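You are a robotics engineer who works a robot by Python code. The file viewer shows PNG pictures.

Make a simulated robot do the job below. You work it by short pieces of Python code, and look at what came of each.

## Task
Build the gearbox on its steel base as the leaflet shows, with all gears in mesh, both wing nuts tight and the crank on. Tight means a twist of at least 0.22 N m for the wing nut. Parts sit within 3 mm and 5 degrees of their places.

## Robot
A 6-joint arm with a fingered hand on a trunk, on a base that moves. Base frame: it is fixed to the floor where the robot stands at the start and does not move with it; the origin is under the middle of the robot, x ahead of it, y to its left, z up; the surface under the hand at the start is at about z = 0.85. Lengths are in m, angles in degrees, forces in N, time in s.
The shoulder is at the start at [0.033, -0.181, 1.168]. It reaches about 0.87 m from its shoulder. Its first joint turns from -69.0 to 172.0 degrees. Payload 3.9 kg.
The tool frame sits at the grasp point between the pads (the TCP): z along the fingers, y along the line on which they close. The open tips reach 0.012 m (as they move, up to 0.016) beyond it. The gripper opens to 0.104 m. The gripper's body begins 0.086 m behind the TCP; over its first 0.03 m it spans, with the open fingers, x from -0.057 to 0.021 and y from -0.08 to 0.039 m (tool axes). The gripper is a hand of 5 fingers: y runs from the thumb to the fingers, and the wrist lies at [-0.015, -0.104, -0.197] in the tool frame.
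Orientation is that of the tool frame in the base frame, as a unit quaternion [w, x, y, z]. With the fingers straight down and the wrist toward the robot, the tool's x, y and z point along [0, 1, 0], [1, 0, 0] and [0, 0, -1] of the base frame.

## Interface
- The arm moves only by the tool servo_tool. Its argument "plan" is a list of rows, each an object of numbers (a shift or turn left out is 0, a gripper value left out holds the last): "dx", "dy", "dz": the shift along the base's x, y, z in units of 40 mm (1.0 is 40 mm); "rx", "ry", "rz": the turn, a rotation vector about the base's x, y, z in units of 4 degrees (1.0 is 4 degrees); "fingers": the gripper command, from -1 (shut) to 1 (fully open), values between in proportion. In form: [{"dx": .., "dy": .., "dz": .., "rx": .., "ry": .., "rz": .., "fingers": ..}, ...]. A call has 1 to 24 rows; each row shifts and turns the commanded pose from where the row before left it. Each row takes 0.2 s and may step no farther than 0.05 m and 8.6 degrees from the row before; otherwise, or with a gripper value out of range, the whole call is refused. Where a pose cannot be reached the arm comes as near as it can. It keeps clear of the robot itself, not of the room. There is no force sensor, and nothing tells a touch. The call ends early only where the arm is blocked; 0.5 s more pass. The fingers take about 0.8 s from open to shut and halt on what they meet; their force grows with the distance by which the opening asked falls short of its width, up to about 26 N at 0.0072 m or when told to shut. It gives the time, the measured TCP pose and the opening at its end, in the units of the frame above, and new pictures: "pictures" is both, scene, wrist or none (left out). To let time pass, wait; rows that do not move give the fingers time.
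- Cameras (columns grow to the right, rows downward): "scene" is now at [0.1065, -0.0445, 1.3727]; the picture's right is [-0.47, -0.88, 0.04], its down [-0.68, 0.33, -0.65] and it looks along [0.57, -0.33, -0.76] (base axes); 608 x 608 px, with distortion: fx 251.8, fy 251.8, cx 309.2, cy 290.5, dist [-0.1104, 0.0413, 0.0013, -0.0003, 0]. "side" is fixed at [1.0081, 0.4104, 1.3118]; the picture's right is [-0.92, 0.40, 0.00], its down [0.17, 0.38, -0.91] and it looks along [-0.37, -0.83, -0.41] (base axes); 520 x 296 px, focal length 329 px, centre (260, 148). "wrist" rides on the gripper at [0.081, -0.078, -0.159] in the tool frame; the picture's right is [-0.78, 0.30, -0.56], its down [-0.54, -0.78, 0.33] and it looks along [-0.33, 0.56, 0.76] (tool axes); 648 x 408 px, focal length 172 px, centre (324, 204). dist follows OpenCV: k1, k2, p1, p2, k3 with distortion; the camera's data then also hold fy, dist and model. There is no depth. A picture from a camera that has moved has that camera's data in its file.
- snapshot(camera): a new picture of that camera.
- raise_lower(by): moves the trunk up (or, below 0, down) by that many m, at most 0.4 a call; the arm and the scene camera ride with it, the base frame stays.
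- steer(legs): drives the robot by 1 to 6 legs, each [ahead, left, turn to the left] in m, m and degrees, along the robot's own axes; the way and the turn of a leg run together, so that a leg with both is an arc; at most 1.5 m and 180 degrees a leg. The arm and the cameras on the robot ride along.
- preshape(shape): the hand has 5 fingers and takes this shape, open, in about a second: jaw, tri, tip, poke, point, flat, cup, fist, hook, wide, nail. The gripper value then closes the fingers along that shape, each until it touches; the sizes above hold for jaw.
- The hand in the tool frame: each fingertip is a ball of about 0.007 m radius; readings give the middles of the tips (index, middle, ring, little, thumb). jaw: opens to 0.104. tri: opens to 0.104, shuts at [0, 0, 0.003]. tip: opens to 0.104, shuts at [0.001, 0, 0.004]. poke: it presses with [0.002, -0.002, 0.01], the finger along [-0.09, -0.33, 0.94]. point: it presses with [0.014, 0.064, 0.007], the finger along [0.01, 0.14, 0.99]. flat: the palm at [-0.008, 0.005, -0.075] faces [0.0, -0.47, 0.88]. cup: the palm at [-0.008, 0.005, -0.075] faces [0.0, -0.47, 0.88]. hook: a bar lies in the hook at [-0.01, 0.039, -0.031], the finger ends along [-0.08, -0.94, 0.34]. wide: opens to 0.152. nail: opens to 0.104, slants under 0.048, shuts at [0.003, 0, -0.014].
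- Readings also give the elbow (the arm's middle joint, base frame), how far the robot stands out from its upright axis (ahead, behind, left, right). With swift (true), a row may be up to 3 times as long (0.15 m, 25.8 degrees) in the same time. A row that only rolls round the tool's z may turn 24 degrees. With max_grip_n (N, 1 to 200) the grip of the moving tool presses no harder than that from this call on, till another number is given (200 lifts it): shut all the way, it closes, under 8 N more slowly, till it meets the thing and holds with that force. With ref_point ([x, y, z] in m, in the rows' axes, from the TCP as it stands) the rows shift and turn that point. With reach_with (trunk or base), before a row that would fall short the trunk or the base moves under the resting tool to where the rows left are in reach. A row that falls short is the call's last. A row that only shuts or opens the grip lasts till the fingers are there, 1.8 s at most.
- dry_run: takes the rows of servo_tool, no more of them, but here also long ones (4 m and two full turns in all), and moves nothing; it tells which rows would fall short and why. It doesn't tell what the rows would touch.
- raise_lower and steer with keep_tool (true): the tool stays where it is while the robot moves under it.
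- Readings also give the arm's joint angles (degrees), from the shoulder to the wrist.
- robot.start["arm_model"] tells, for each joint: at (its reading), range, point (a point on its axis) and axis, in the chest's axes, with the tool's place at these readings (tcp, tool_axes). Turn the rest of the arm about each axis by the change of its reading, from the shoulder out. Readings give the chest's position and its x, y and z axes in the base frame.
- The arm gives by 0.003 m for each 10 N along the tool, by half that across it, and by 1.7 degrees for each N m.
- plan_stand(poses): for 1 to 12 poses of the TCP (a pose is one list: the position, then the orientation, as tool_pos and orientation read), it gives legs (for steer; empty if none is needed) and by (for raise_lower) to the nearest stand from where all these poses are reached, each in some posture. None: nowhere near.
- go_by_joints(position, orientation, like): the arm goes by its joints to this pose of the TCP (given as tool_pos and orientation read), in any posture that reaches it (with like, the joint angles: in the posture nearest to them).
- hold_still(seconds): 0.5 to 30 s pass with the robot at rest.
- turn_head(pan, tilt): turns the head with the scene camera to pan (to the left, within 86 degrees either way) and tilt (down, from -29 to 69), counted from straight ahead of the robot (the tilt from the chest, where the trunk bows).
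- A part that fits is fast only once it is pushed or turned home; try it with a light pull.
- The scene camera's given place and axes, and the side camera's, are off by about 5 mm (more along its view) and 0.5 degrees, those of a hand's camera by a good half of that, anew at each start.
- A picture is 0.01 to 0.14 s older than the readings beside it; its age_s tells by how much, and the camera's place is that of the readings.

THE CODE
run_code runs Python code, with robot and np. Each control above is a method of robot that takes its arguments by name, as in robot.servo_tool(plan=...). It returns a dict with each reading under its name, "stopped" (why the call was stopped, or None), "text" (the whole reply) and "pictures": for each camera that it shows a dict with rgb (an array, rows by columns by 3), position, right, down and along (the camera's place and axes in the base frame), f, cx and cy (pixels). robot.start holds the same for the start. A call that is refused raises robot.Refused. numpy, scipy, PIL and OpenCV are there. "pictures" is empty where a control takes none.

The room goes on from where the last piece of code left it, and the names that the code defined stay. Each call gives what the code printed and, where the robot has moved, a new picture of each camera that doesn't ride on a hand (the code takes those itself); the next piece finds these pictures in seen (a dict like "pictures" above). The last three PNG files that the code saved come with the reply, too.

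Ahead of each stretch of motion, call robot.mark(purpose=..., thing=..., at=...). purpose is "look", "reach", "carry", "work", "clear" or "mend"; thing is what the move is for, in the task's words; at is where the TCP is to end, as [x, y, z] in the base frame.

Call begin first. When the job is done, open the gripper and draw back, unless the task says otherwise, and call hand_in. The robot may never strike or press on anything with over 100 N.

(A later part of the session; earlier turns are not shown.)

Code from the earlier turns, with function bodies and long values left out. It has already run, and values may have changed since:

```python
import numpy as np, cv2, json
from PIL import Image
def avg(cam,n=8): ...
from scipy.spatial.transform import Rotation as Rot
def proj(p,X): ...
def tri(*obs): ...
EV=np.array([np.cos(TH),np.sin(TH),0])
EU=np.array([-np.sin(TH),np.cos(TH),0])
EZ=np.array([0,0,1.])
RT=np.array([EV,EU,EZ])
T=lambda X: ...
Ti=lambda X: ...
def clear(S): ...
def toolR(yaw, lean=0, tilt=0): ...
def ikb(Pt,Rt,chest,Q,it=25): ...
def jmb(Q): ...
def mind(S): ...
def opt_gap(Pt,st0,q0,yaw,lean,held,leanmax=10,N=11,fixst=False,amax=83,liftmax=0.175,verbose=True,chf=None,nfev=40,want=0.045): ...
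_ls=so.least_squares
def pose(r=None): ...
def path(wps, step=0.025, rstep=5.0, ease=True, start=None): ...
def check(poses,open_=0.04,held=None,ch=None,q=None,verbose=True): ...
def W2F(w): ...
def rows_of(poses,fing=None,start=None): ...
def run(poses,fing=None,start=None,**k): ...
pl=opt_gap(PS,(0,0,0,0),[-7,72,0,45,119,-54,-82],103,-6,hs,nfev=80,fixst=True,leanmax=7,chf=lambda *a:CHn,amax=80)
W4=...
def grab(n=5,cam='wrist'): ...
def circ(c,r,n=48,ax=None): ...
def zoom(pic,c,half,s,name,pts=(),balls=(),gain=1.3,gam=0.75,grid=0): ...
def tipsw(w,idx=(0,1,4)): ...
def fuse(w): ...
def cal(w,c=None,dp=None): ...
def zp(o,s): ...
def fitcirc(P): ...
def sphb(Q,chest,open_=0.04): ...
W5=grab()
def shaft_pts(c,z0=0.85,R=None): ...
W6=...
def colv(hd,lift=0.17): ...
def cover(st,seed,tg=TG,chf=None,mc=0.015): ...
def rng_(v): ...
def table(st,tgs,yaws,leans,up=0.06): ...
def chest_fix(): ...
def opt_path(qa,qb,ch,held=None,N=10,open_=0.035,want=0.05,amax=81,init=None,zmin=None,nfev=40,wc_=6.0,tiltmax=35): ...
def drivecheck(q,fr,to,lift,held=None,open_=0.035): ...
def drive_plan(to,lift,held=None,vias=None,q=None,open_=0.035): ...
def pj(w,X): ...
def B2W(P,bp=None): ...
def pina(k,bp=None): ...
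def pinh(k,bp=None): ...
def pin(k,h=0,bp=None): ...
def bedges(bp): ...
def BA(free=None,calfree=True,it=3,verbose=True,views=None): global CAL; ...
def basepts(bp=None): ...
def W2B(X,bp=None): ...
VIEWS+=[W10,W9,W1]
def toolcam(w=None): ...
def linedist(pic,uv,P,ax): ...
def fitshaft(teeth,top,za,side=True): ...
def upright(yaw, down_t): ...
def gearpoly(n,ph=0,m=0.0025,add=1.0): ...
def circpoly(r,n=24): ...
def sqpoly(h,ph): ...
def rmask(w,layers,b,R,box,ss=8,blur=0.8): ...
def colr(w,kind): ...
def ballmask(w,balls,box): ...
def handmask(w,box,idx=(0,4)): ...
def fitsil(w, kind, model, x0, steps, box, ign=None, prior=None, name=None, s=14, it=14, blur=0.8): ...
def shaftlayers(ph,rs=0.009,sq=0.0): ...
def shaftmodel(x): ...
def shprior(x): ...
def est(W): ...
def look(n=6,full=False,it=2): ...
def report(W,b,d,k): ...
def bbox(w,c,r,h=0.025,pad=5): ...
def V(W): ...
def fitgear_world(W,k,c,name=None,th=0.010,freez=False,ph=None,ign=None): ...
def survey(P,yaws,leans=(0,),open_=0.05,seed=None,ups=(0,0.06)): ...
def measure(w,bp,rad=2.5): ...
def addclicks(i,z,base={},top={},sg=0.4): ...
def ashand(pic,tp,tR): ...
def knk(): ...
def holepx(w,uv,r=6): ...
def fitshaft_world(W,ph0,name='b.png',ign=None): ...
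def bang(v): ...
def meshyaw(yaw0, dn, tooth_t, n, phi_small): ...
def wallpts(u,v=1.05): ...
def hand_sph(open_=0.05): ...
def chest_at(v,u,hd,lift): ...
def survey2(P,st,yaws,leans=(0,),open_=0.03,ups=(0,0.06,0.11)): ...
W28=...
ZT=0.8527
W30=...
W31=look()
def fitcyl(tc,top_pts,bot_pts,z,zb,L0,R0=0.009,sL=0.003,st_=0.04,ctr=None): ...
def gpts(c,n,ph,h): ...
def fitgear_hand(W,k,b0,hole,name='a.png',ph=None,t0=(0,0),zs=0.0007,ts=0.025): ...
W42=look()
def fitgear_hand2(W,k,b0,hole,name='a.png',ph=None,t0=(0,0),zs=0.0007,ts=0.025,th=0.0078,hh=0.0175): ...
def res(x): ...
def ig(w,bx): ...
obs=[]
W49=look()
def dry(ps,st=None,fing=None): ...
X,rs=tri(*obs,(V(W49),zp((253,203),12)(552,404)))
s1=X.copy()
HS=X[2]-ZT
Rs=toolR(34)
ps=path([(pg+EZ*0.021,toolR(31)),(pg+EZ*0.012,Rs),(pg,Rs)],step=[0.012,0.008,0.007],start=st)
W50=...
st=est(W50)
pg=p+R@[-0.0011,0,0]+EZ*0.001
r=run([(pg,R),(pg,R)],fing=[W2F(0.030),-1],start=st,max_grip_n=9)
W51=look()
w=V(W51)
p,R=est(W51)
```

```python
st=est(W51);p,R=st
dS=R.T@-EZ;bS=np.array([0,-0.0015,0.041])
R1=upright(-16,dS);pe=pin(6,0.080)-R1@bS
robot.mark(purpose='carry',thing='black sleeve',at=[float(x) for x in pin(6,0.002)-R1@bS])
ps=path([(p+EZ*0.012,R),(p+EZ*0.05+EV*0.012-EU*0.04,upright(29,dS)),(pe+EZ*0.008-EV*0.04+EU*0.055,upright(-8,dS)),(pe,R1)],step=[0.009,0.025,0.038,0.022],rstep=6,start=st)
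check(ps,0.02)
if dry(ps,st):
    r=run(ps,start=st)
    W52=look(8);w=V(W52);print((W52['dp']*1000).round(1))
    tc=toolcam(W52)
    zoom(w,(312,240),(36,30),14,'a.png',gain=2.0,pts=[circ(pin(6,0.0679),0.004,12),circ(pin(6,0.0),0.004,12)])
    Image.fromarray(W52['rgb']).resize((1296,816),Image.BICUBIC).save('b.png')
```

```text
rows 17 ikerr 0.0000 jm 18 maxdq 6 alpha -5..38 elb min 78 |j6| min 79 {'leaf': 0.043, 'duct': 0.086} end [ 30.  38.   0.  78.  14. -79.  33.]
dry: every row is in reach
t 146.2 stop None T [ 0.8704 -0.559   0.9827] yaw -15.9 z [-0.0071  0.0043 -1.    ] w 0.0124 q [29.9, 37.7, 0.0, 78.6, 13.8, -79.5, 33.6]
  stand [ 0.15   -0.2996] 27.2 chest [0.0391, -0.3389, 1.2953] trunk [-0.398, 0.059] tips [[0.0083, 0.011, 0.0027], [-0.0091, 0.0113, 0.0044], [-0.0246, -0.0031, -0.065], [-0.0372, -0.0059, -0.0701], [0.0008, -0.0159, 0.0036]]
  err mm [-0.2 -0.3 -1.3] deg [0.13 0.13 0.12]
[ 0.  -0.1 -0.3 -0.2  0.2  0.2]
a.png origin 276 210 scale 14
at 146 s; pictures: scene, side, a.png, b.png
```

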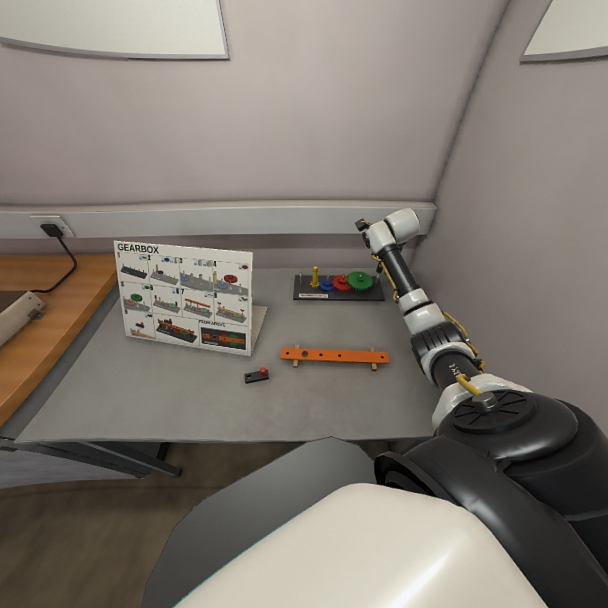

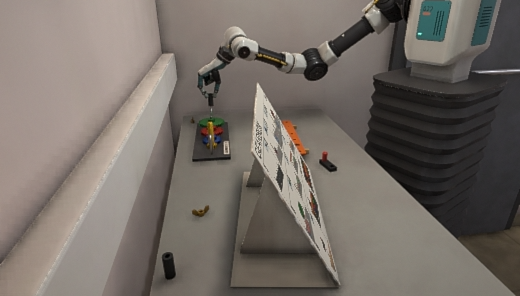

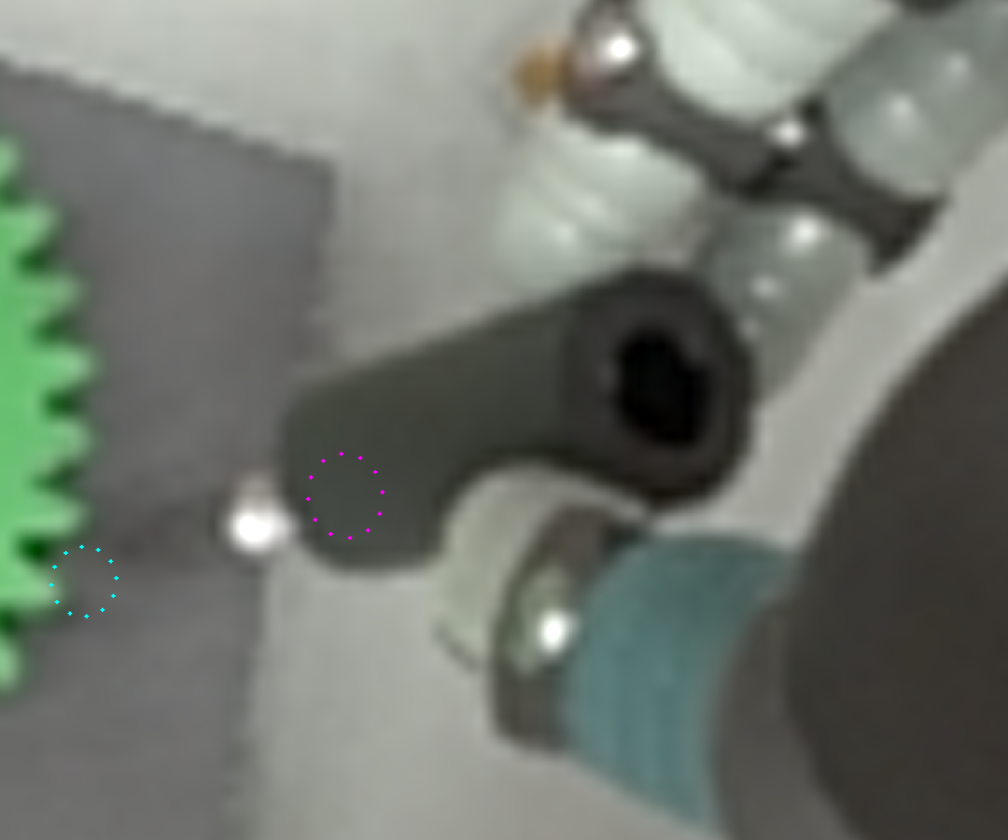

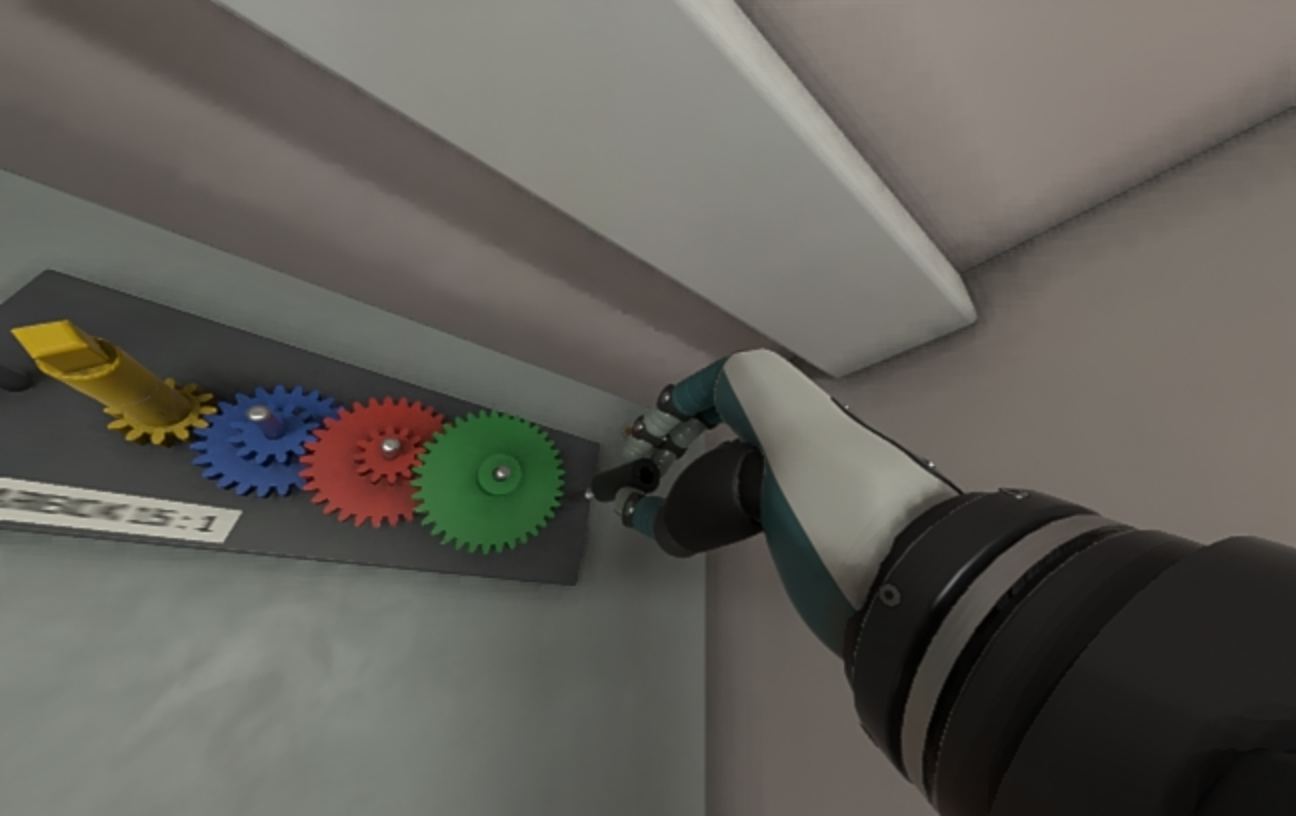

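```python
from scipy.ndimage import map_coordinates
def edgefit(W,x0,segs,L0=0.046,R0=0.010,zb=0.042,name='a.png',sg=1,ctr=None):
    # x: bottom centre(3), tilt(2), L, R ; silhouette edges of a dark cylinder, refined along normals
    tc=toolcam(W);g=W['f32'].mean(2)
    def outl(x):
        Rr=Rot.from_rotvec([x[3],x[4],0]).as_matrix();t=np.linspace(0,2*np.pi,90,endpoint=False);c=np.c_[np.cos(t),np.sin(t),0*t]@Rr.T*x[6]
        return pj(tc,x[:3]+c),pj(tc,x[:3]-Rr[:,2]*x[5]+c),pj(tc,x[:3]-Rr[:,2]*x[5]+c*0.47)
    x=np.array(x0,float)
    for it in range(4):
        b,t,h=outl(x);P=np.vstack([b,t]).astype(np.float32);H=cv2.convexHull(P)[:,0].astype(float)
        S=[]
        for a,c in zip(H,np.roll(H,-1,0)):
            n=max(1,int(np.linalg.norm(c-a)/0.7));S+=[a+(c-a)*k/n for k in range(n)]
        S=np.array(S);cen=S.mean(0);tg=np.roll(S,-2,0)-np.roll(S,2,0);N=np.c_[tg[:,1],-tg[:,0]];N/=np.linalg.norm(N,axis=1)[:,None];N*=np.sign(((S-cen)*N).sum(1))[:,None]
        ss=np.arange(-2,2.01,0.1);E=[]
        for s_,n in zip(S,N):
            if not segs(s_):continue
            pr=map_coordinates(g,((s_+ss[:,None]*n)[:,::-1]).T,order=3,prefilter=False);d=np.gradient(pr)*sg;k=d.argmax()
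            if 2<k<len(ss)-3 and d[k]>0.5:E.append(s_+ss[k]*n)
        E=np.array(E);hp=holepx(W,h.mean(0),5)
        def res(x):
            b,t,h=outl(x);H=cv2.convexHull(np.vstack([b,t]).astype(np.float32)*64)
            r=[cv2.pointPolygonTest(H,(float(e[0]*64),float(e[1]*64)),True)/64/0.3 for e in E]
            r+=list((h.mean(0)-hp)/0.08)+[(x[2]-zb)/0.0007,(x[5]-L0)/0.0007,(x[6]-R0)/0.0003,x[3]/0.05,x[4]/0.05]
            if ctr is not None:
                Rr=Rot.from_rotvec([x[3],x[4],0]).as_matrix();gq=x[:3]+Rr[:,2]*(0.0037-x[2])/Rr[2,2];r+=list((gq[:2]-ctr)/0.0005)
            return np.array(r)
        sc=np.array([1e-3]*3+[.02,.02,1e-3,1e-3])
        s=_ls(lambda y:res(x+y*sc),np.zeros(7),diff_step=None,jac=lambda y:np.array([(res(x+(y+0.05*e)*sc)-res(x+(y-0.05*e)*sc))/0.1 for e in np.eye(7)]).T,loss='soft_l1');x=x+s.x*sc
    b,t,h=outl(x);c=np.vstack([b,t]).mean(0);o=(int(c[0]-30),int(c[1]-22));z=zoom(W,c,(30,22),16,None,gain=2.0)
    for P,col in ((b[::3],(255,0,255)),(t[::3],(255,0,255)),(h[::6],(255,0,0)),(E,(0,255,255))):
        for uv in P:cv2.circle(z,(int(((uv[0]+.5-o[0])*16-.5)*16),int(((uv[1]+.5-o[1])*16-.5)*16)),28,col,-1,cv2.LINE_AA,4)
    Image.fromarray(z).save(name)
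    d=Rot.from_rotvec([x[3],x[4],0]).as_matrix()[:,2]
    print('bottom',(x[:3]*1000).round(1),'tilt',np.degrees(x[3:5]).round(1),'L,R',(x[5:]*1000).round(1),'top',((x[:3]-d*x[5])*1000).round(1),'cost',round(s.cost,1),len(E))
    return x,d
zz=zp((276,210),14)
def seg(s):
    u=(s[0]+.5-276)*14;v=(s[1]+.5-210)*14
    return not((400<u<660 and v>430) or (u<310 and v>470))
x52,d52=edgefit(W52,[0,-0.0015,0.042,0,0,0.046,0.01],seg)
def seg1(s):
    u=(s[0]+.5-276)*12;v=(s[1]+.5-202)*12
    return not((350<u<560 and v>490))
x51,d51=edgefit(W51,[0,-0.0015,0.042,0,0,0.046,0.01],seg1,name='b.png');print(dS)
```

```text
bottom [ 1.7 -1.7 41.9] tilt [-0.6  1.5] L,R [47.5  9.6] top [ 0.5 -2.2 -5.6] cost 14.1 111
bottom [ 0.1 -2.7 41.9] tilt [-0.1 -0.7] L,R [47.6  9.8] top [ 0.6 -2.8 -5.7] cost 33.5 122
[-0.0007  0.0051  1.    ]
at 146 s; pictures: a.png, b.png
```

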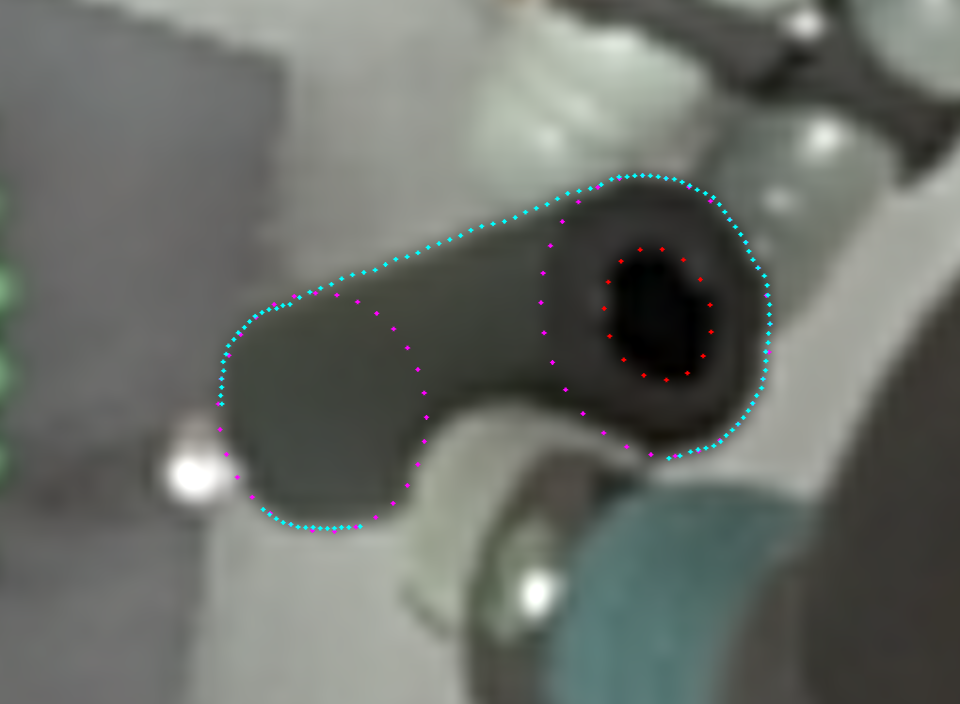

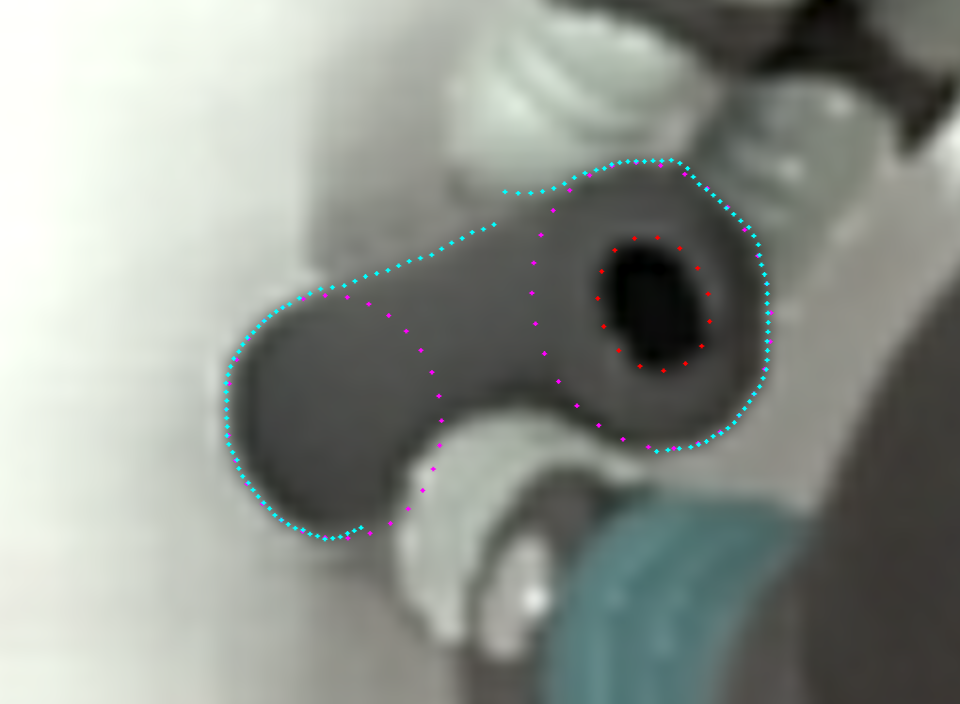

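```python
x51,d51=edgefit(W51,[0,-0.0015,0.043,0,0,0.048,0.01],seg1,L0=0.048,zb=0.0432,name='b.png',ctr=np.array([0,-0.0012]))
x52,d52=edgefit(W52,[0,-0.0015,0.043,0,0,0.048,0.01],seg,L0=0.048,zb=0.0432,ctr=np.array([-0.0003,-0.001]))
o=report(W52,x52[:3],d52,6)
import os;os.remove('b.png');os.remove('a.png')
S=avg('scene',12);print(proj(S,pin(6,0.068)))
a=zoom(S,proj(S,pin(6,0.075)),(16,22),16,None,gain=2,pts=[[pin(6,h) for h in (0,0.02,0.04,0.068)]])
S2=avg('side',12);b=zoom(S2,proj(S2,pin(6,0.075)),(16,22),16,None,gain=2,pts=[[pin(6,h) for h in (0.04,0.068)]])
Image.fromarray(np.hstack([a,b])).save('a.png')
```

```text
bottom [-0.6 -2.1 43.6] tilt [-0.1 -0.8] L,R [48.2  9.8] top [ 0.1 -2.3 -4.6] cost 32.7 122
bottom [ 1.  -1.  43.8] tilt [-0.7  1.5] L,R [48.1  9.6] top [-0.2 -1.6 -4.3] cost 13.8 110
part bottom rel. pin 6 [-1.6  0.8 75.4] tilt [-1.4  0.7] dp [ 0.  -0.1 -0.3 -0.2  0.2  0.2]
[377.76   273.4443]
at 146 s; pictures: a.png
```

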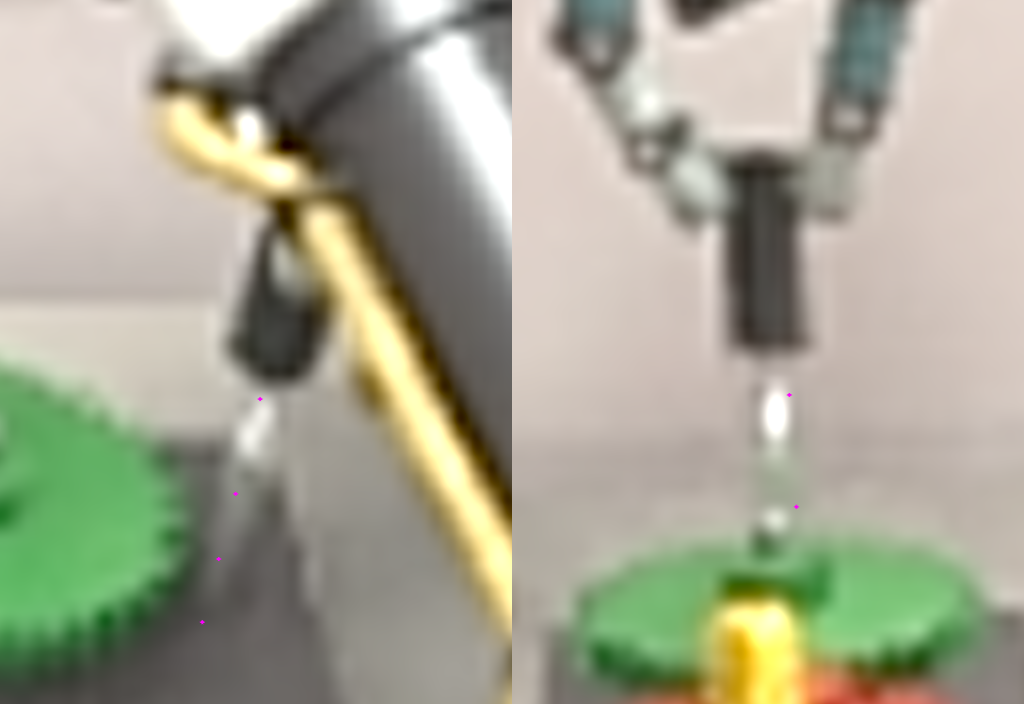

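```python
ZT0=0.8502
bS=np.array([0.0013,-0.0009,0.0438]);dS=Rot.from_rotvec(np.radians([-0.8,2.0,0])).apply([0,0,1])
st=est(W52);R1=upright(-16,dS)
ps=[(pin(6,h)-R1@bS,R1) for h in (0.074,0.072,0.0695,0.067,0.0645,0.061,0.057,0.053)]
r=run(ps,start=st)
W53=look(8);print((W53['dp']*1000).round(1))
x53,d53=edgefit(W53,[0,-0.0015,0.043,0,0,0.048,0.01],seg,L0=0.048,zb=0.0432,ctr=np.array([-0.0003,-0.001]))
o=report(W53,x53[:3],d53,6)
```

```text
t 148.2 stop None T [ 0.8711 -0.5602  0.9613] yaw -15.8 z [-0.0143 -0.031  -0.9994] w 0.0134 q [29.6, 35.7, 0.0, 75.9, 10.6, -77.4, 32.7]
  stand [ 0.15   -0.2996] 27.2 chest [0.0389, -0.3388, 1.2953] trunk [-0.398, 0.059] tips [[0.0083, 0.011, 0.0027], [-0.0087, 0.0109, 0.0025], [-0.0246, -0.0031, -0.065], [-0.0372, -0.0059, -0.0701], [0.0008, -0.0159, 0.0036]]
  err mm [ 0.6 -1.7  1.5] deg [-0.07 -0.5   0.23]
[-0.9 -0.2 -0.3 -0.3  0.9 -0.6]
bottom [ 0.9 -0.7 43.5] tilt [-0.9  1.7] L,R [48.   9.6] top [-0.5 -1.5 -4.4] cost 19.9 112
part bottom rel. pin 6 [ 2.1  0.6 55.3] tilt [0.4 0.5] dp [-0.9 -0.2 -0.3 -0.3  0.9 -0.6]
at 148 s; pictures: scene, side, a.png
```

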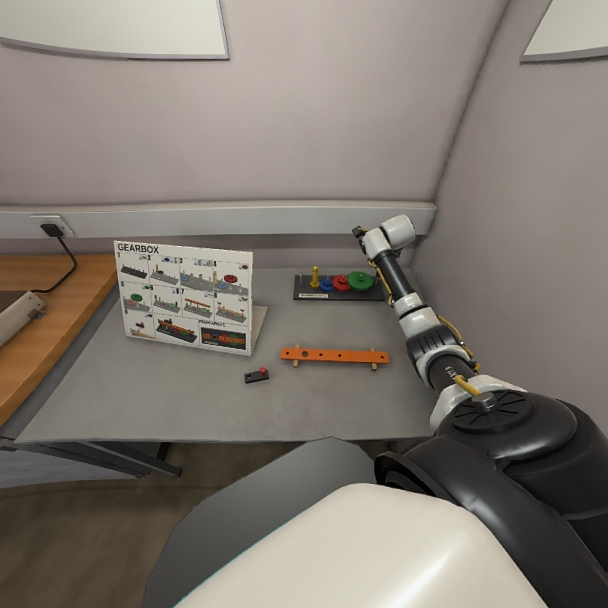

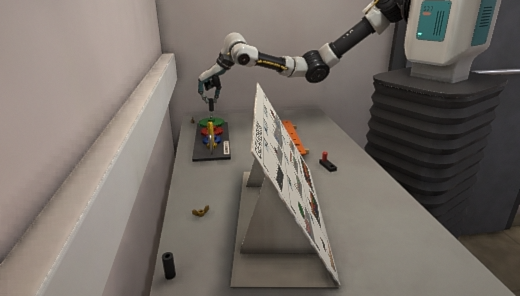

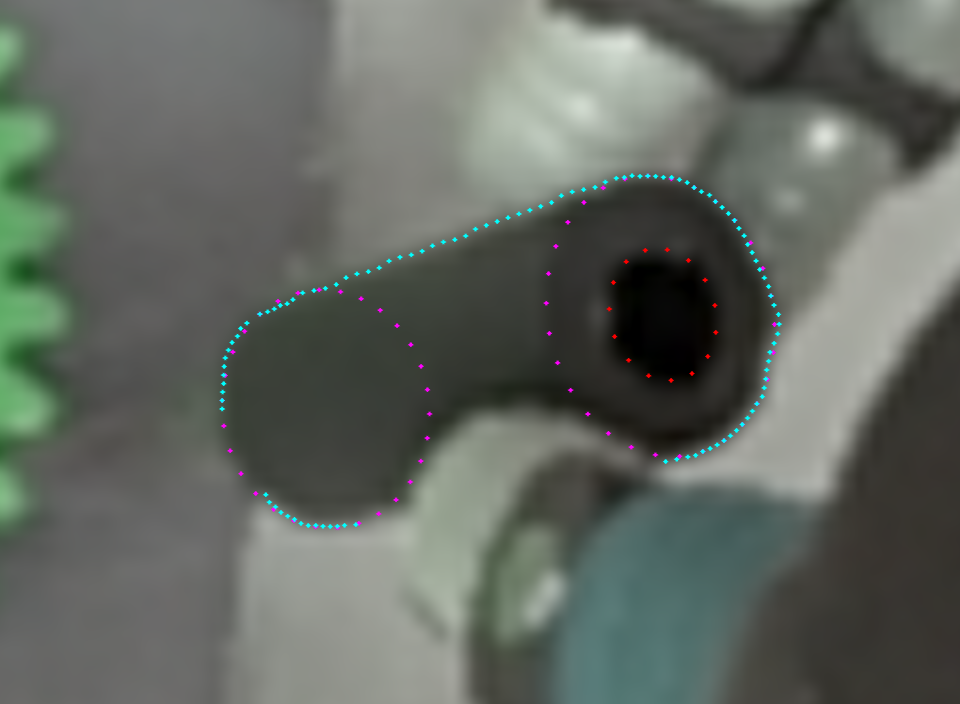

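```python
st=est(W53);bS=x53[:3].copy();R1=upright(-16,dS);A=B2W([1,0,0])-B2W([0,0,0])
ps=[(pin(6,h)+A*0.0012-R1@bS,R1) for h in (0.050,0.042,0.033,0.024,0.016,0.009,0.004,0.0012)]
r=run(ps,start=st)
W54=look(8);print((W54['dp']*1000).round(1))
o=report(W54,bS,dS,6);w=V(W54)
zoom(w,(305,235),(50,40),11,'a.png',gain=2.0,pts=[circ(pin(6,0.0679),0.004,12),circ(pin(6,0.048),0.01,24),circ(pin(5,0.046),0.013,24)])
```

```text
t 150.3 stop None T [ 0.8712 -0.5597  0.9053] yaw -15.9 z [-0.0256 -0.0338 -0.9991] w 0.0135 q [28.3, 32.9, 0.0, 68.9, 8.3, -69.6, 32.8]
  stand [ 0.15   -0.2996] 27.2 chest [0.0389, -0.3388, 1.2953] trunk [-0.398, 0.059] tips [[0.0083, 0.011, 0.0027], [-0.0087, 0.0109, 0.0025], [-0.0246, -0.0031, -0.065], [-0.0372, -0.0059, -0.0701], [0.0008, -0.0159, 0.0036]]
  err mm [ 0.8 -0.4 -2.4] deg [-0.23  0.15  0.12]
[ 0.5 -0.3  0.4  0.3 -0.1 -0.9]
part bottom rel. pin 6 [1.7 0.6 0.2] tilt [ 0.1 -0.2] dp [ 0.5 -0.3  0.4  0.3 -0.1 -0.9]
a.png origin 255 195 scale 11
at 150 s; pictures: scene, side, a.png
```

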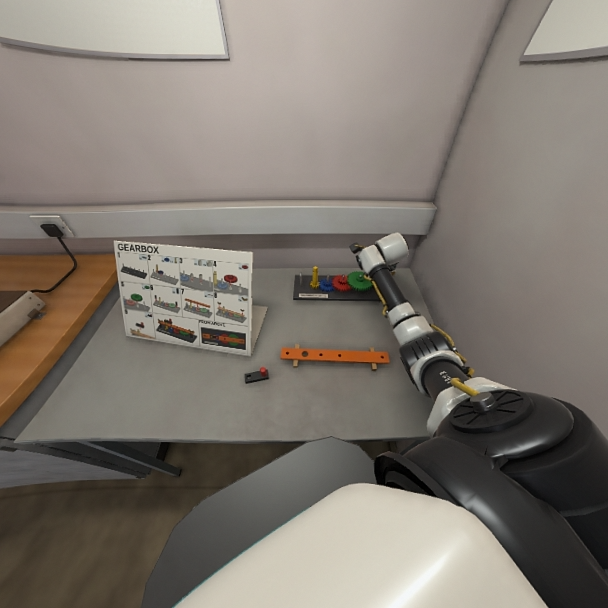

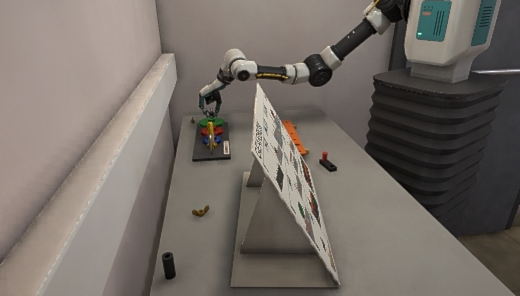

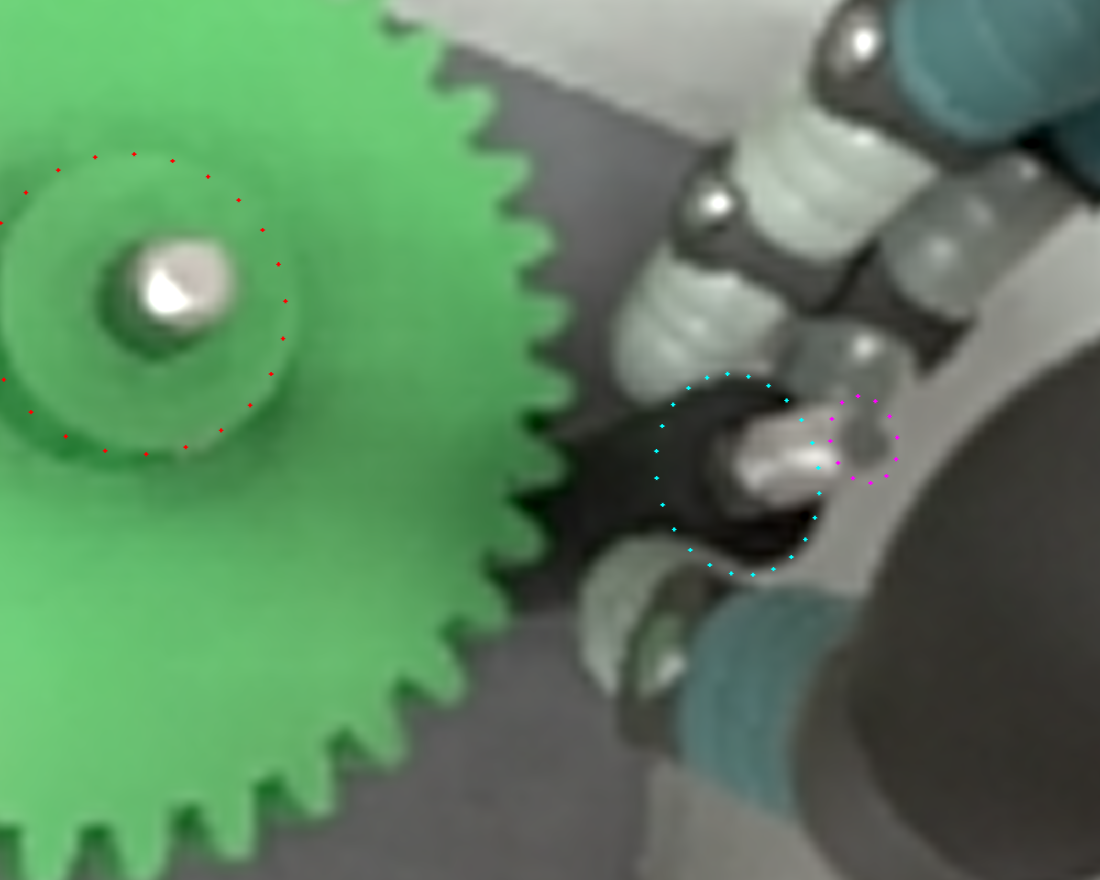

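```python
print(pl['st'],pl['yaw'],pl['lean'],np.round(pl['Q']),np.round([T(p) for p in pl['p']],3),np.round(pl['d']*1000))
```

```text
(0, 0, 0, 0) 104.56941761186073 -7.011022906365234 [[ -9.  73.   0.  47. 122. -53. -83.]
 [-19.  81.   0.  51. 134. -51. -83.]
 [-15.  81.   0.  50. 139. -54. -82.]
 [ -9.  81.   0.  49. 141. -57. -79.]
 [ -3.  80.   0.  49. 141. -58. -75.]
 [  2.  80.   0.  51. 139. -59. -70.]
 [  7.  80.   0.  53. 135. -60. -66.]
 [ 13.  80.   0.  56. 129. -61. -61.]
 [ 18.  80.   0.  59. 122. -63. -56.]
 [ 23.  80.   0.  63. 115. -65. -52.]
 [ 28.  80.   0.  66. 108. -67. -47.]] [[0.918 0.088 0.912]
 [0.919 0.089 0.942]
 [0.904 0.125 0.972]
 [0.894 0.16  1.003]
 [0.885 0.191 1.034]
 [0.877 0.218 1.065]
 [0.87  0.24  1.096]
 [0.863 0.257 1.127]
 [0.858 0.269 1.158]
 [0.855 0.277 1.189]
 [0.854 0.281 1.22 ]] [19. 23. 27. 32. 42. 44. 41. 43. 42. 53. 73.]
at 150 s; pictures: none, as the robot has not moved
```

```python
import time
s2=Ti([0.961,0.19,ZT0]);nL=Ti([0.908,0.006,ZT0])
cands={k:v for k,v in globals().items() if isinstance(v,dict) and 'rgb' in v and 'position' in v}
for k,v in cands.items():
    try:
        uv=proj(v,s2+EZ*0.03);un=proj(v,nL);h,w_=v['rgb'].shape[:2]
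        a=0<uv[0]<w_ and 0<uv[1]<h and (s2-v['position'])@v['along']>0;b=0<un[0]<w_ and 0<un[1]<h and (nL-v['position'])@v['along']>0
        if (a or b) and T(v['position'])[0]>0.72 and w_==648:print(k,T(v['position']).round(3),uv.round(0) if a else '',un.round(0) if b else '')
    except Exception as e:pass
t0=time.time()
heldS=[[0,0,0.012,0.011],[0,0,0.035,0.011]]
PL={}
for lm in (8,15,22):
    PL[lm]=opt_gap(s2+EZ*0.044,(0.185,-0.04,87,0.172),[-15,74,0,46,140,-37,-109],108,-lm,heldS,leanmax=lm,nfev=25);print(time.time()-t0)
```

```text
W3 [0.798 0.141 1.34 ] [225. 393.] 
W4 [0.838 0.032 1.138] [314. 278.] 
W5 [ 0.841 -0.005  1.099] [336. 218.] [230. 297.]
W6 [ 0.841 -0.005  1.064] [352. 213.] [240. 299.]
W7 [ 0.841 -0.005  1.064] [352. 212.] [240. 299.]
W11 [ 0.778 -0.273  1.155]  [117.  69.]
W12 [ 0.772 -0.279  1.108]  [110.  47.]
W13 [ 0.773 -0.276  1.085]  [104.  27.]
W17 [ 0.776 -0.332  1.118]  [86. 25.]
W28 [ 0.765 -0.273  1.152]  [185.  92.]
W29 [ 0.764 -0.278  1.15 ]  [185.  92.]
W30 [ 0.82  -0.163  1.055] [236.   7.] [237. 123.]
W31 [ 0.817 -0.168  1.031]  [243. 109.]
cost 6.46 stand [ 0.179 -0.076 82.296  0.177] yaw 85 lean -9 clr [ 4.  0. 18. 35. 37. 37. 35. 33. 32. 39. 76.] [ 34.  55.   0.  23.  75. -52. -70.] [  87.   50.    0.   25.   40. -105.  -77.] [0.87 0.3  1.22]
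2.545228958129883
cost 2.45 stand [ 0.172  0.105 74.674  0.176] yaw 93 lean -15 clr [11. 11. 24. 27. 32. 41. 38. 49. 45. 45. 51.] [ -6.  69.   0.  48. 114. -45. -85.] [ 20.  83.   0.  57. 140. -76. -65.] [0.86 0.36 1.22]
4.433967113494873
cost 0.97 stand [ 0.187 -0.082 92.077  0.176] yaw 104 lean -22 clr [ 19.  18.  35.  31.  29.  35.  56.  85.  99. 114. 133.] [-17.  72.   0.  46. 129. -35. -93.] [ 24.  82.   0.  72.  92. -67. -51.] [0.86 0.38 1.22]
6.8438684940338135
at 150 s; pictures: none, as the robot has not moved
```

```python
def VV(W): return V(W) if 'tool_pos' in W or 'dp' in W else W
print(W4.keys())
tiles=[]
for nm in ('W3','W4','W5','W6','W30'):
    wv=V(globals()[nm]);uv=proj(wv,s2+EZ*0.03)
    z=zoom(wv,uv,(20,20),10,None,pts=[circ(s2+EZ*0.048,0.010,24),circ(s2,0.010,24)],gain=2);cv2.putText(z,nm,(5,20),0,0.7,(255,255,0),2);tiles.append(z);print(nm,int(uv[0]-20),int(uv[1]-20))
wv=avg('side',12);uv=proj(wv,s2+EZ*0.03);tiles.append(zoom(wv,uv,(20,20),10,None,pts=[circ(s2+EZ*0.048,0.010,24),circ(s2,0.010,24)],gain=2))
Image.fromarray(np.vstack([np.hstack(tiles[i:i+3]) for i in range(0,len(tiles),3)])).save('a.png')
tiles=[]
for nm in ('W5','W6','W30','W31','W28'):
    wv=V(globals()[nm]);uv=proj(wv,nL+EZ*0.005)
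    z=zoom(wv,uv,(25,25),9,None,pts=[[nL]],gain=2);cv2.putText(z,nm,(5,20),0,0.7,(255,255,0),2);tiles.append(z);print(nm,int(uv[0]-25),int(uv[1]-25))
wv=avg('side',12);uv=proj(wv,nL);tiles.append(zoom(wv,uv,(25,25),9,None,pts=[[nL]],gain=2))
Image.fromarray(np.vstack([np.hstack(tiles[i:i+3]) for i in range(0,len(tiles),3)])).save('b.png')
```

```text
dict_keys(['position', 'right', 'down', 'along', 'f', 'cx', 'cy', 'age_s', 'rgb', 'f32', 'tp', 'tR', 'tips', 'raw'])
W3 203 373
W4 292 257
W5 315 198
W6 331 193
W30 216 -10
W5 205 272
W6 216 274
W30 212 96
W31 218 82
W28 159 65
at 150 s; pictures: a.png, b.png
```

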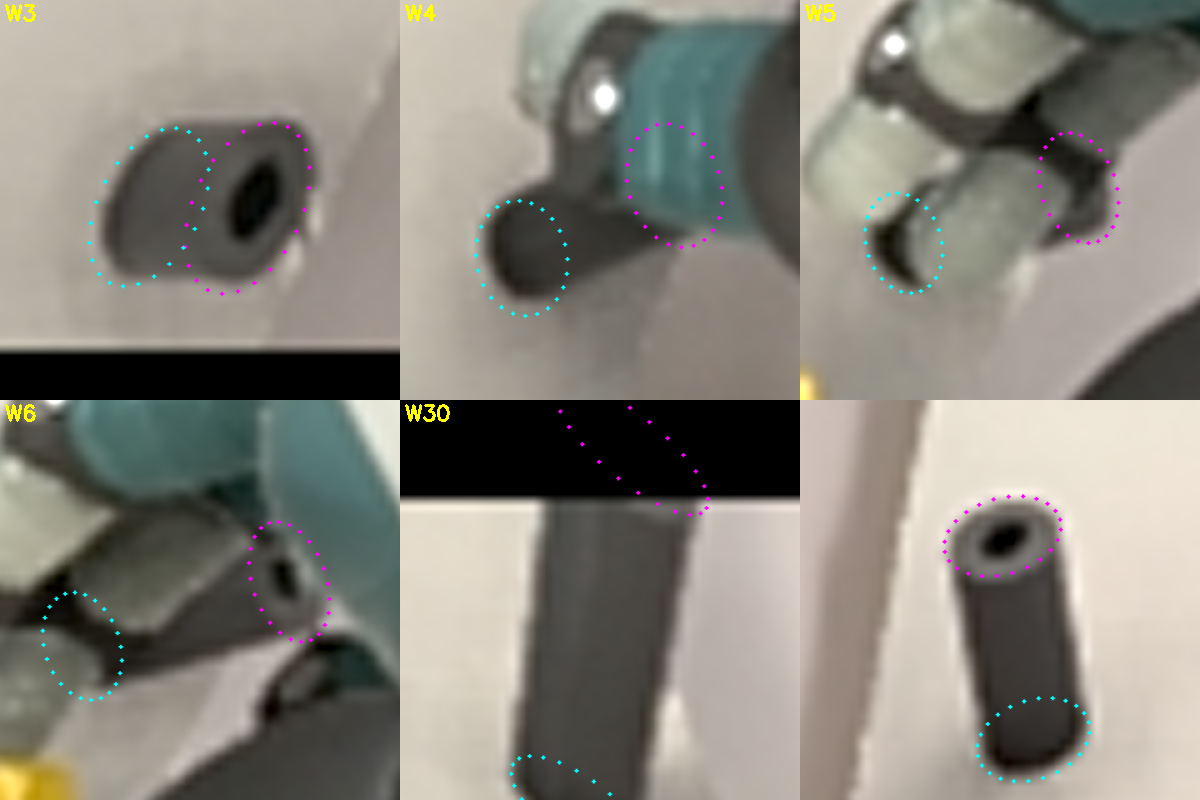

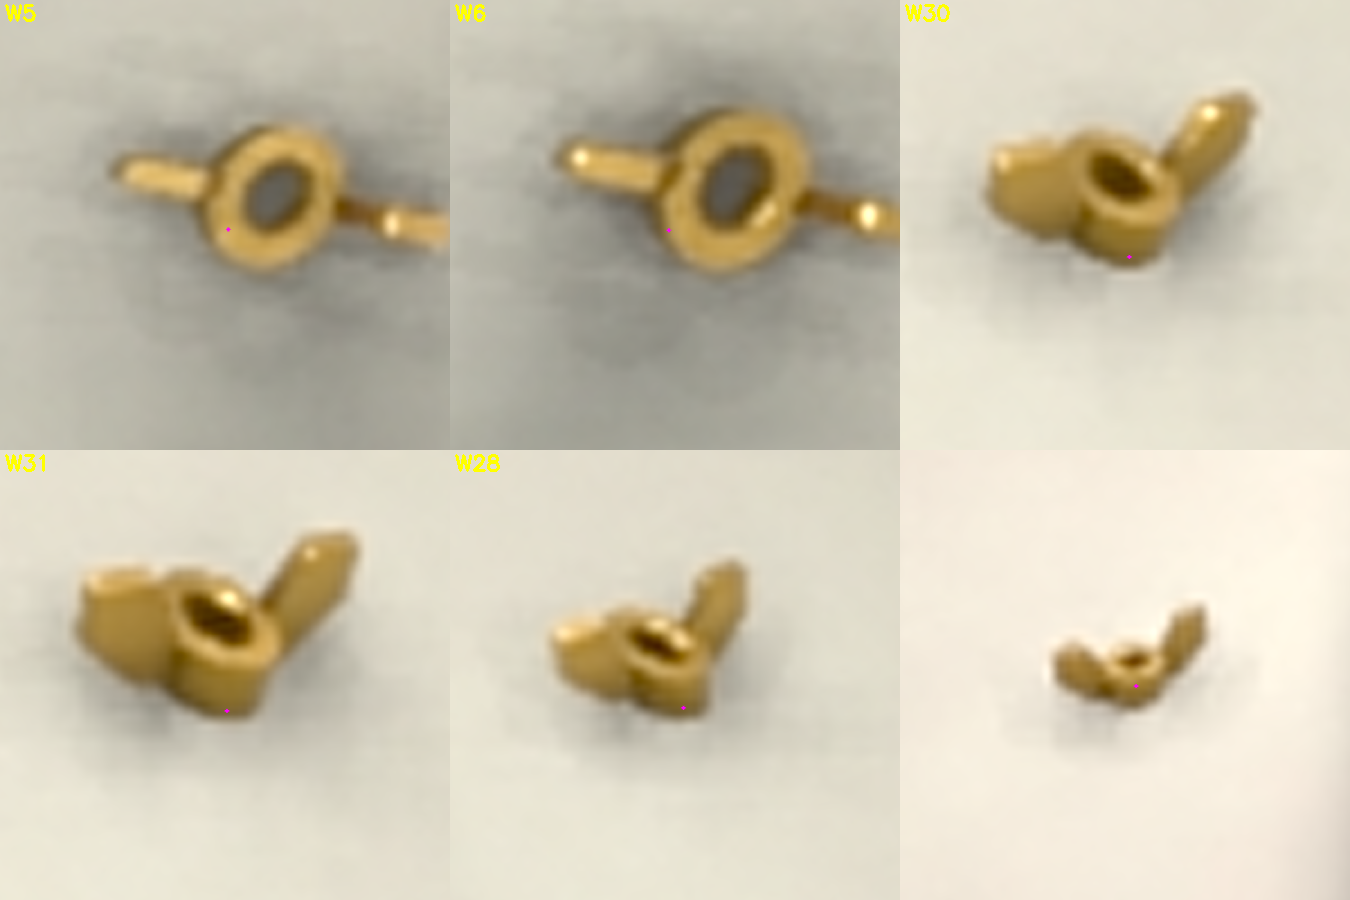

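```python
t0=time.time()
def scan2(Pt,stands,oris,seeds,top=12,open_=0.035,amax=83,amin=-6):
    res=[]
    Rt=np.array([toolR(*o) for o in oris for s in seeds]);Qs=np.array([s for o in oris for s in seeds],float);lab=[o for o in oris for s in seeds]
    for st in stands:
        ch=chest_at(*st);Q,e=ikb(Pt,Rt,ch,Qs,18)
        ok=(e<1e-3)&(jmb(Q)>6)&(Q[:,3]>22)&(Q[:,5]<-18)&(Q[:,1]<amax)&(Q[:,1]>amin)
        if not ok.any():continue
        c=clear(sphb(Q[ok],ch,open_)[0]);m=np.min(list(c.values()),0)
        pen=np.array([np.hypot(lab[i][1],lab[i][2]) for i in np.where(ok)[0]])*0.0005
        k=(m-pen).argmax();i=np.where(ok)[0][k]
        res.append((m[k]-pen[k],m[k],st,lab[i],Q[i],{a:round(float(b[k]),3) for a,b in c.items() if b[k]<0.06}))
    res.sort(key=lambda r:-r[0])
    for r in res[:top]:print('%.3f'%r[1],np.round(r[2],3),r[3],np.round(r[4]),r[5])
    return res
stands=[(0.373-0.015-colv(h),u,h,l) for h in (0,20,40,60,75,90) for u in (-0.2,-0.1,0,0.1,0.2,0.3,0.4,0.5,0.6) for l in (0.175,)]
oris=[(y,l,t) for y in range(-50,131,15) for l in (-20,-10,0,10) for t in (-10,0,10)]
rs=scan2(s2+EZ*0.044,stands,oris,[[30,30,0,70,5,-70,30],[-15,74,0,46,140,-37,-109]],top=25);print(time.time()-t0)
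```

```text
0.021 [ 0.172  0.6   75.     0.175] (-50, 0, -10) [-54.  61.   0.  36.  52. -27. 108.] {'leaf': 0.021, 'duct': 0.027, 'wall': 0.049}
0.017 [ 0.158  0.5   60.     0.175] (-50, 0, -10) [-12.  60.   0.  46.  21. -54.  98.] {'leaf': 0.017, 'duct': 0.027, 'wall': 0.049}
0.022 [ 0.158  0.4   60.     0.175] (-35, -20, -10) [ 13.  49.   0.  39.  -3. -65.  70.] {'leaf': 0.026, 'duct': 0.022, 'wall': 0.038}
0.021 [ 0.158  0.3   60.     0.175] (-35, -20, -10) [ 30.  40.   0.  29. -17. -67.  71.] {'leaf': 0.021, 'duct': 0.022, 'wall': 0.038}
0.020 [ 0.172  0.2   75.     0.175] (100, -20, 10) [ -37.   81.    0.   52.  145.  -35. -103.] {'leaf': 0.035, 'duct': 0.02, 'wall': 0.053}
0.018 [ 0.19   0.    90.     0.175] (115, -20, 10) [ -33.   79.    0.   49.  142.  -37. -103.] {'leaf': 0.044, 'duct': 0.018}
0.017 [ 0.158  0.6   60.     0.175] (-20, -20, -10) [-11.  60.   0.  25.  24. -26.  55.] {'leaf': 0.017, 'duct': 0.027, 'wall': 0.039}
0.016 [ 0.172  0.1   75.     0.175] (100, -20, 0) [ -7.  69.   0.  48. 119. -45. -96.] {'leaf': 0.016, 'duct': 0.016, 'wall': 0.053}
0.010 [ 0.172  0.5   75.     0.175] (-5, -10, 10) [-58.  73.   0.  39. 114. -23.  18.] {'leaf': 0.01, 'duct': 0.01, 'wall': 0.033}
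0.008 [ 0.172  0.4   75.     0.175] (-50, -10, -10) [-48.  73.   0.  62.  47. -60. 117.] {'leaf': 0.01, 'duct': 0.008, 'wall': 0.044}
0.006 [ 0.172  0.3   75.     0.175] (40, 10, 0) [-30.  73.   0.  25. 154. -47. -61.] {'leaf': 0.025, 'duct': 0.006, 'wall': 0.028}
0.010 [ 0.19  -0.1   90.     0.175] (100, -20, 0) [ -4.  67.   0.  47. 107. -37. -78.] {'leaf': 0.01, 'duct': 0.016, 'wall': 0.053}
0.002 [ 0.158  0.2   60.     0.175] (-50, 0, -10) [ 38.  33.   0.  26. -23. -69.  97.] {'leaf': 0.002, 'duct': 0.027, 'wall': 0.049}
0.004 [ 0.172  0.    75.     0.175] (85, -10, -10) [ 29.  57.   0.  25.  95. -53. -87.] {'leaf': 0.005, 'duct': 0.004, 'wall': 0.041}
0.002 [ 0.15   0.4   40.     0.175] (-50, 10, -10) [ 39.  31.   0.  26. -25. -49.  92.] {'leaf': 0.002, 'duct': 0.038, 'wall': 0.052}
-0.008 [ 0.19   0.2   90.     0.175] (-50, -20, -10) [-29.  66.   0.  55.  45. -84. 108.] {'leaf': -0.003, 'duct': -0.008, 'wall': 0.038}
-0.015 [ 0.158  0.1   60.     0.175] (70, -10, 0) [ 38.  45.   0.  34.  59. -52. -59.] {'leaf': -0.015, 'duct': 0.005, 'wall': 0.04}
-0.013 [ 0.19   0.1   90.     0.175] (55, 10, 10) [-36.  76.   0.  33. 148. -47. -50.] {'leaf': 0.048, 'duct': -0.013, 'wall': 0.015}
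-0.016 [ 0.15   0.5   40.     0.175] (-20, 0, -10) [ 29.  43.   0.  32.   7. -32.  43.] {'leaf': -0.016, 'duct': 0.029, 'wall': 0.044}
-0.013 [ 0.172 -0.1   75.     0.175] (85, -20, 0) [ 45.  43.   0.  23.  55. -43. -70.] {'leaf': -0.013, 'duct': 0.019, 'wall': 0.05}
-0.018 [ 0.19  -0.2   90.     0.175] (85, -20, -10) [ 26.  55.   0.  29.  84. -34. -73.] {'leaf': -0.018, 'duct': 0.02, 'wall': 0.051}
-0.029 [ 0.15   0.3   40.     0.175] (10, 0, 0) [ 45.  32.   0.  29.  21. -43.   3.] {'leaf': -0.029, 'duct': 0.018, 'wall': 0.038}
-0.029 [ 0.158  0.    60.     0.175] (10, 10, 0) [ 47.  30.   0.  25.  12. -39.  30.] {'leaf': -0.029, 'duct': 0.02, 'wall': 0.037}
-0.030 [ 0.15   0.2   40.     0.175] (25, 10, -10) [ 48.  30.   0.  26.  46. -36. -23.] {'leaf': -0.03, 'duct': 0.022, 'wall': 0.041}
-0.052 [ 0.19   0.3   90.     0.175] (-50, -20, 10) [-51.  73.   0.  44.  89. -63.  88.] {'leaf': 0.026, 'duct': -0.052, 'wall': -0.007}
4.768548011779785
at 150 s; pictures: none, as the robot has not moved
```

```python
obs=[(V(W5),zp((205,272),9)(275,197)),(V(W6),zp((216,274),9)(285,190)),(V(W30),zp((212,96),9)(220,177)),(V(W31),zp((218,82),9)(218,167)),(V(W28),zp((159,65),9)(207,192))]
X,rs_=tri(*obs);print('nutL hub top',T(X),rs_);NLtop=X
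for nm,W_ in (('a.png',W42),('b.png',W49)):
    w=V(W_)
    # rectified top view of the near part of the table at plate height
    vv,uu=np.mgrid[0.70:0.48:-0.00033,-0.10:-0.58:-0.00033]
    P=np.stack([vv,uu,0*vv+0.872],-1).reshape(-1,3)@RT
    uv=proj(w,P).reshape(*vv.shape,2).astype(np.float32)
    im=cv2.remap(w['f32'].astype(np.float32),uv[...,0],uv[...,1],cv2.INTER_CUBIC)
    Image.fromarray((np.clip(im*1.4/255,0,1)**0.8*255).astype(np.uint8)).save(nm)
for i,Wv in enumerate(VIEWS):
    wv=V(Wv);o=[]
    for u in (-0.28,-0.41,-0.55):
        uv=proj(wv,Ti([0.61,u,0.872]));o.append(0<uv[0]<648 and 0<uv[1]<408 and (Ti([0.61,u,0.872])-wv['position'])@wv['along']>0)
    if any(o):print(i,o,T(wv['position']).round(3))
```

```text
nutL hub top [0.9074 0.0117 0.86  ] [array([ 0.3, -0.6]), array([-1. , -0.1]), array([ 0.4, -0.1]), array([0.4, 0.4]), array([ 0.1, -0.3])]
0 [np.False_, np.True_, np.False_] [ 0.623 -0.418  1.289]
1 [np.False_, np.True_, np.True_] [ 0.622 -0.419  1.338]
2 [np.True_, np.True_, np.True_] [ 0.343 -0.193  1.528]
6 [np.False_, np.False_, np.True_] [ 0.716 -0.554  1.076]
28 [np.False_, np.False_, np.True_] [ 0.713 -0.424  1.061]
29 [np.False_, np.False_, np.True_] [ 0.713 -0.423  1.039]
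30 [np.False_, np.False_, np.True_] [ 0.711 -0.422  1.036]
34 [np.True_, np.True_, np.False_] [ 0.64  -0.263  1.062]
35 [np.True_, np.True_, np.False_] [ 0.639 -0.259  1.035]
36 [np.True_, np.True_, np.False_] [ 0.639 -0.261  1.034]
41 [np.True_, np.True_, np.False_] [ 0.598 -0.192  1.089]
42 [np.True_, np.False_, np.False_] [ 0.579 -0.212  1.055]
43 [np.True_, np.False_, np.False_] [ 0.58  -0.211  1.055]
at 150 s; pictures: a.png, b.png
```

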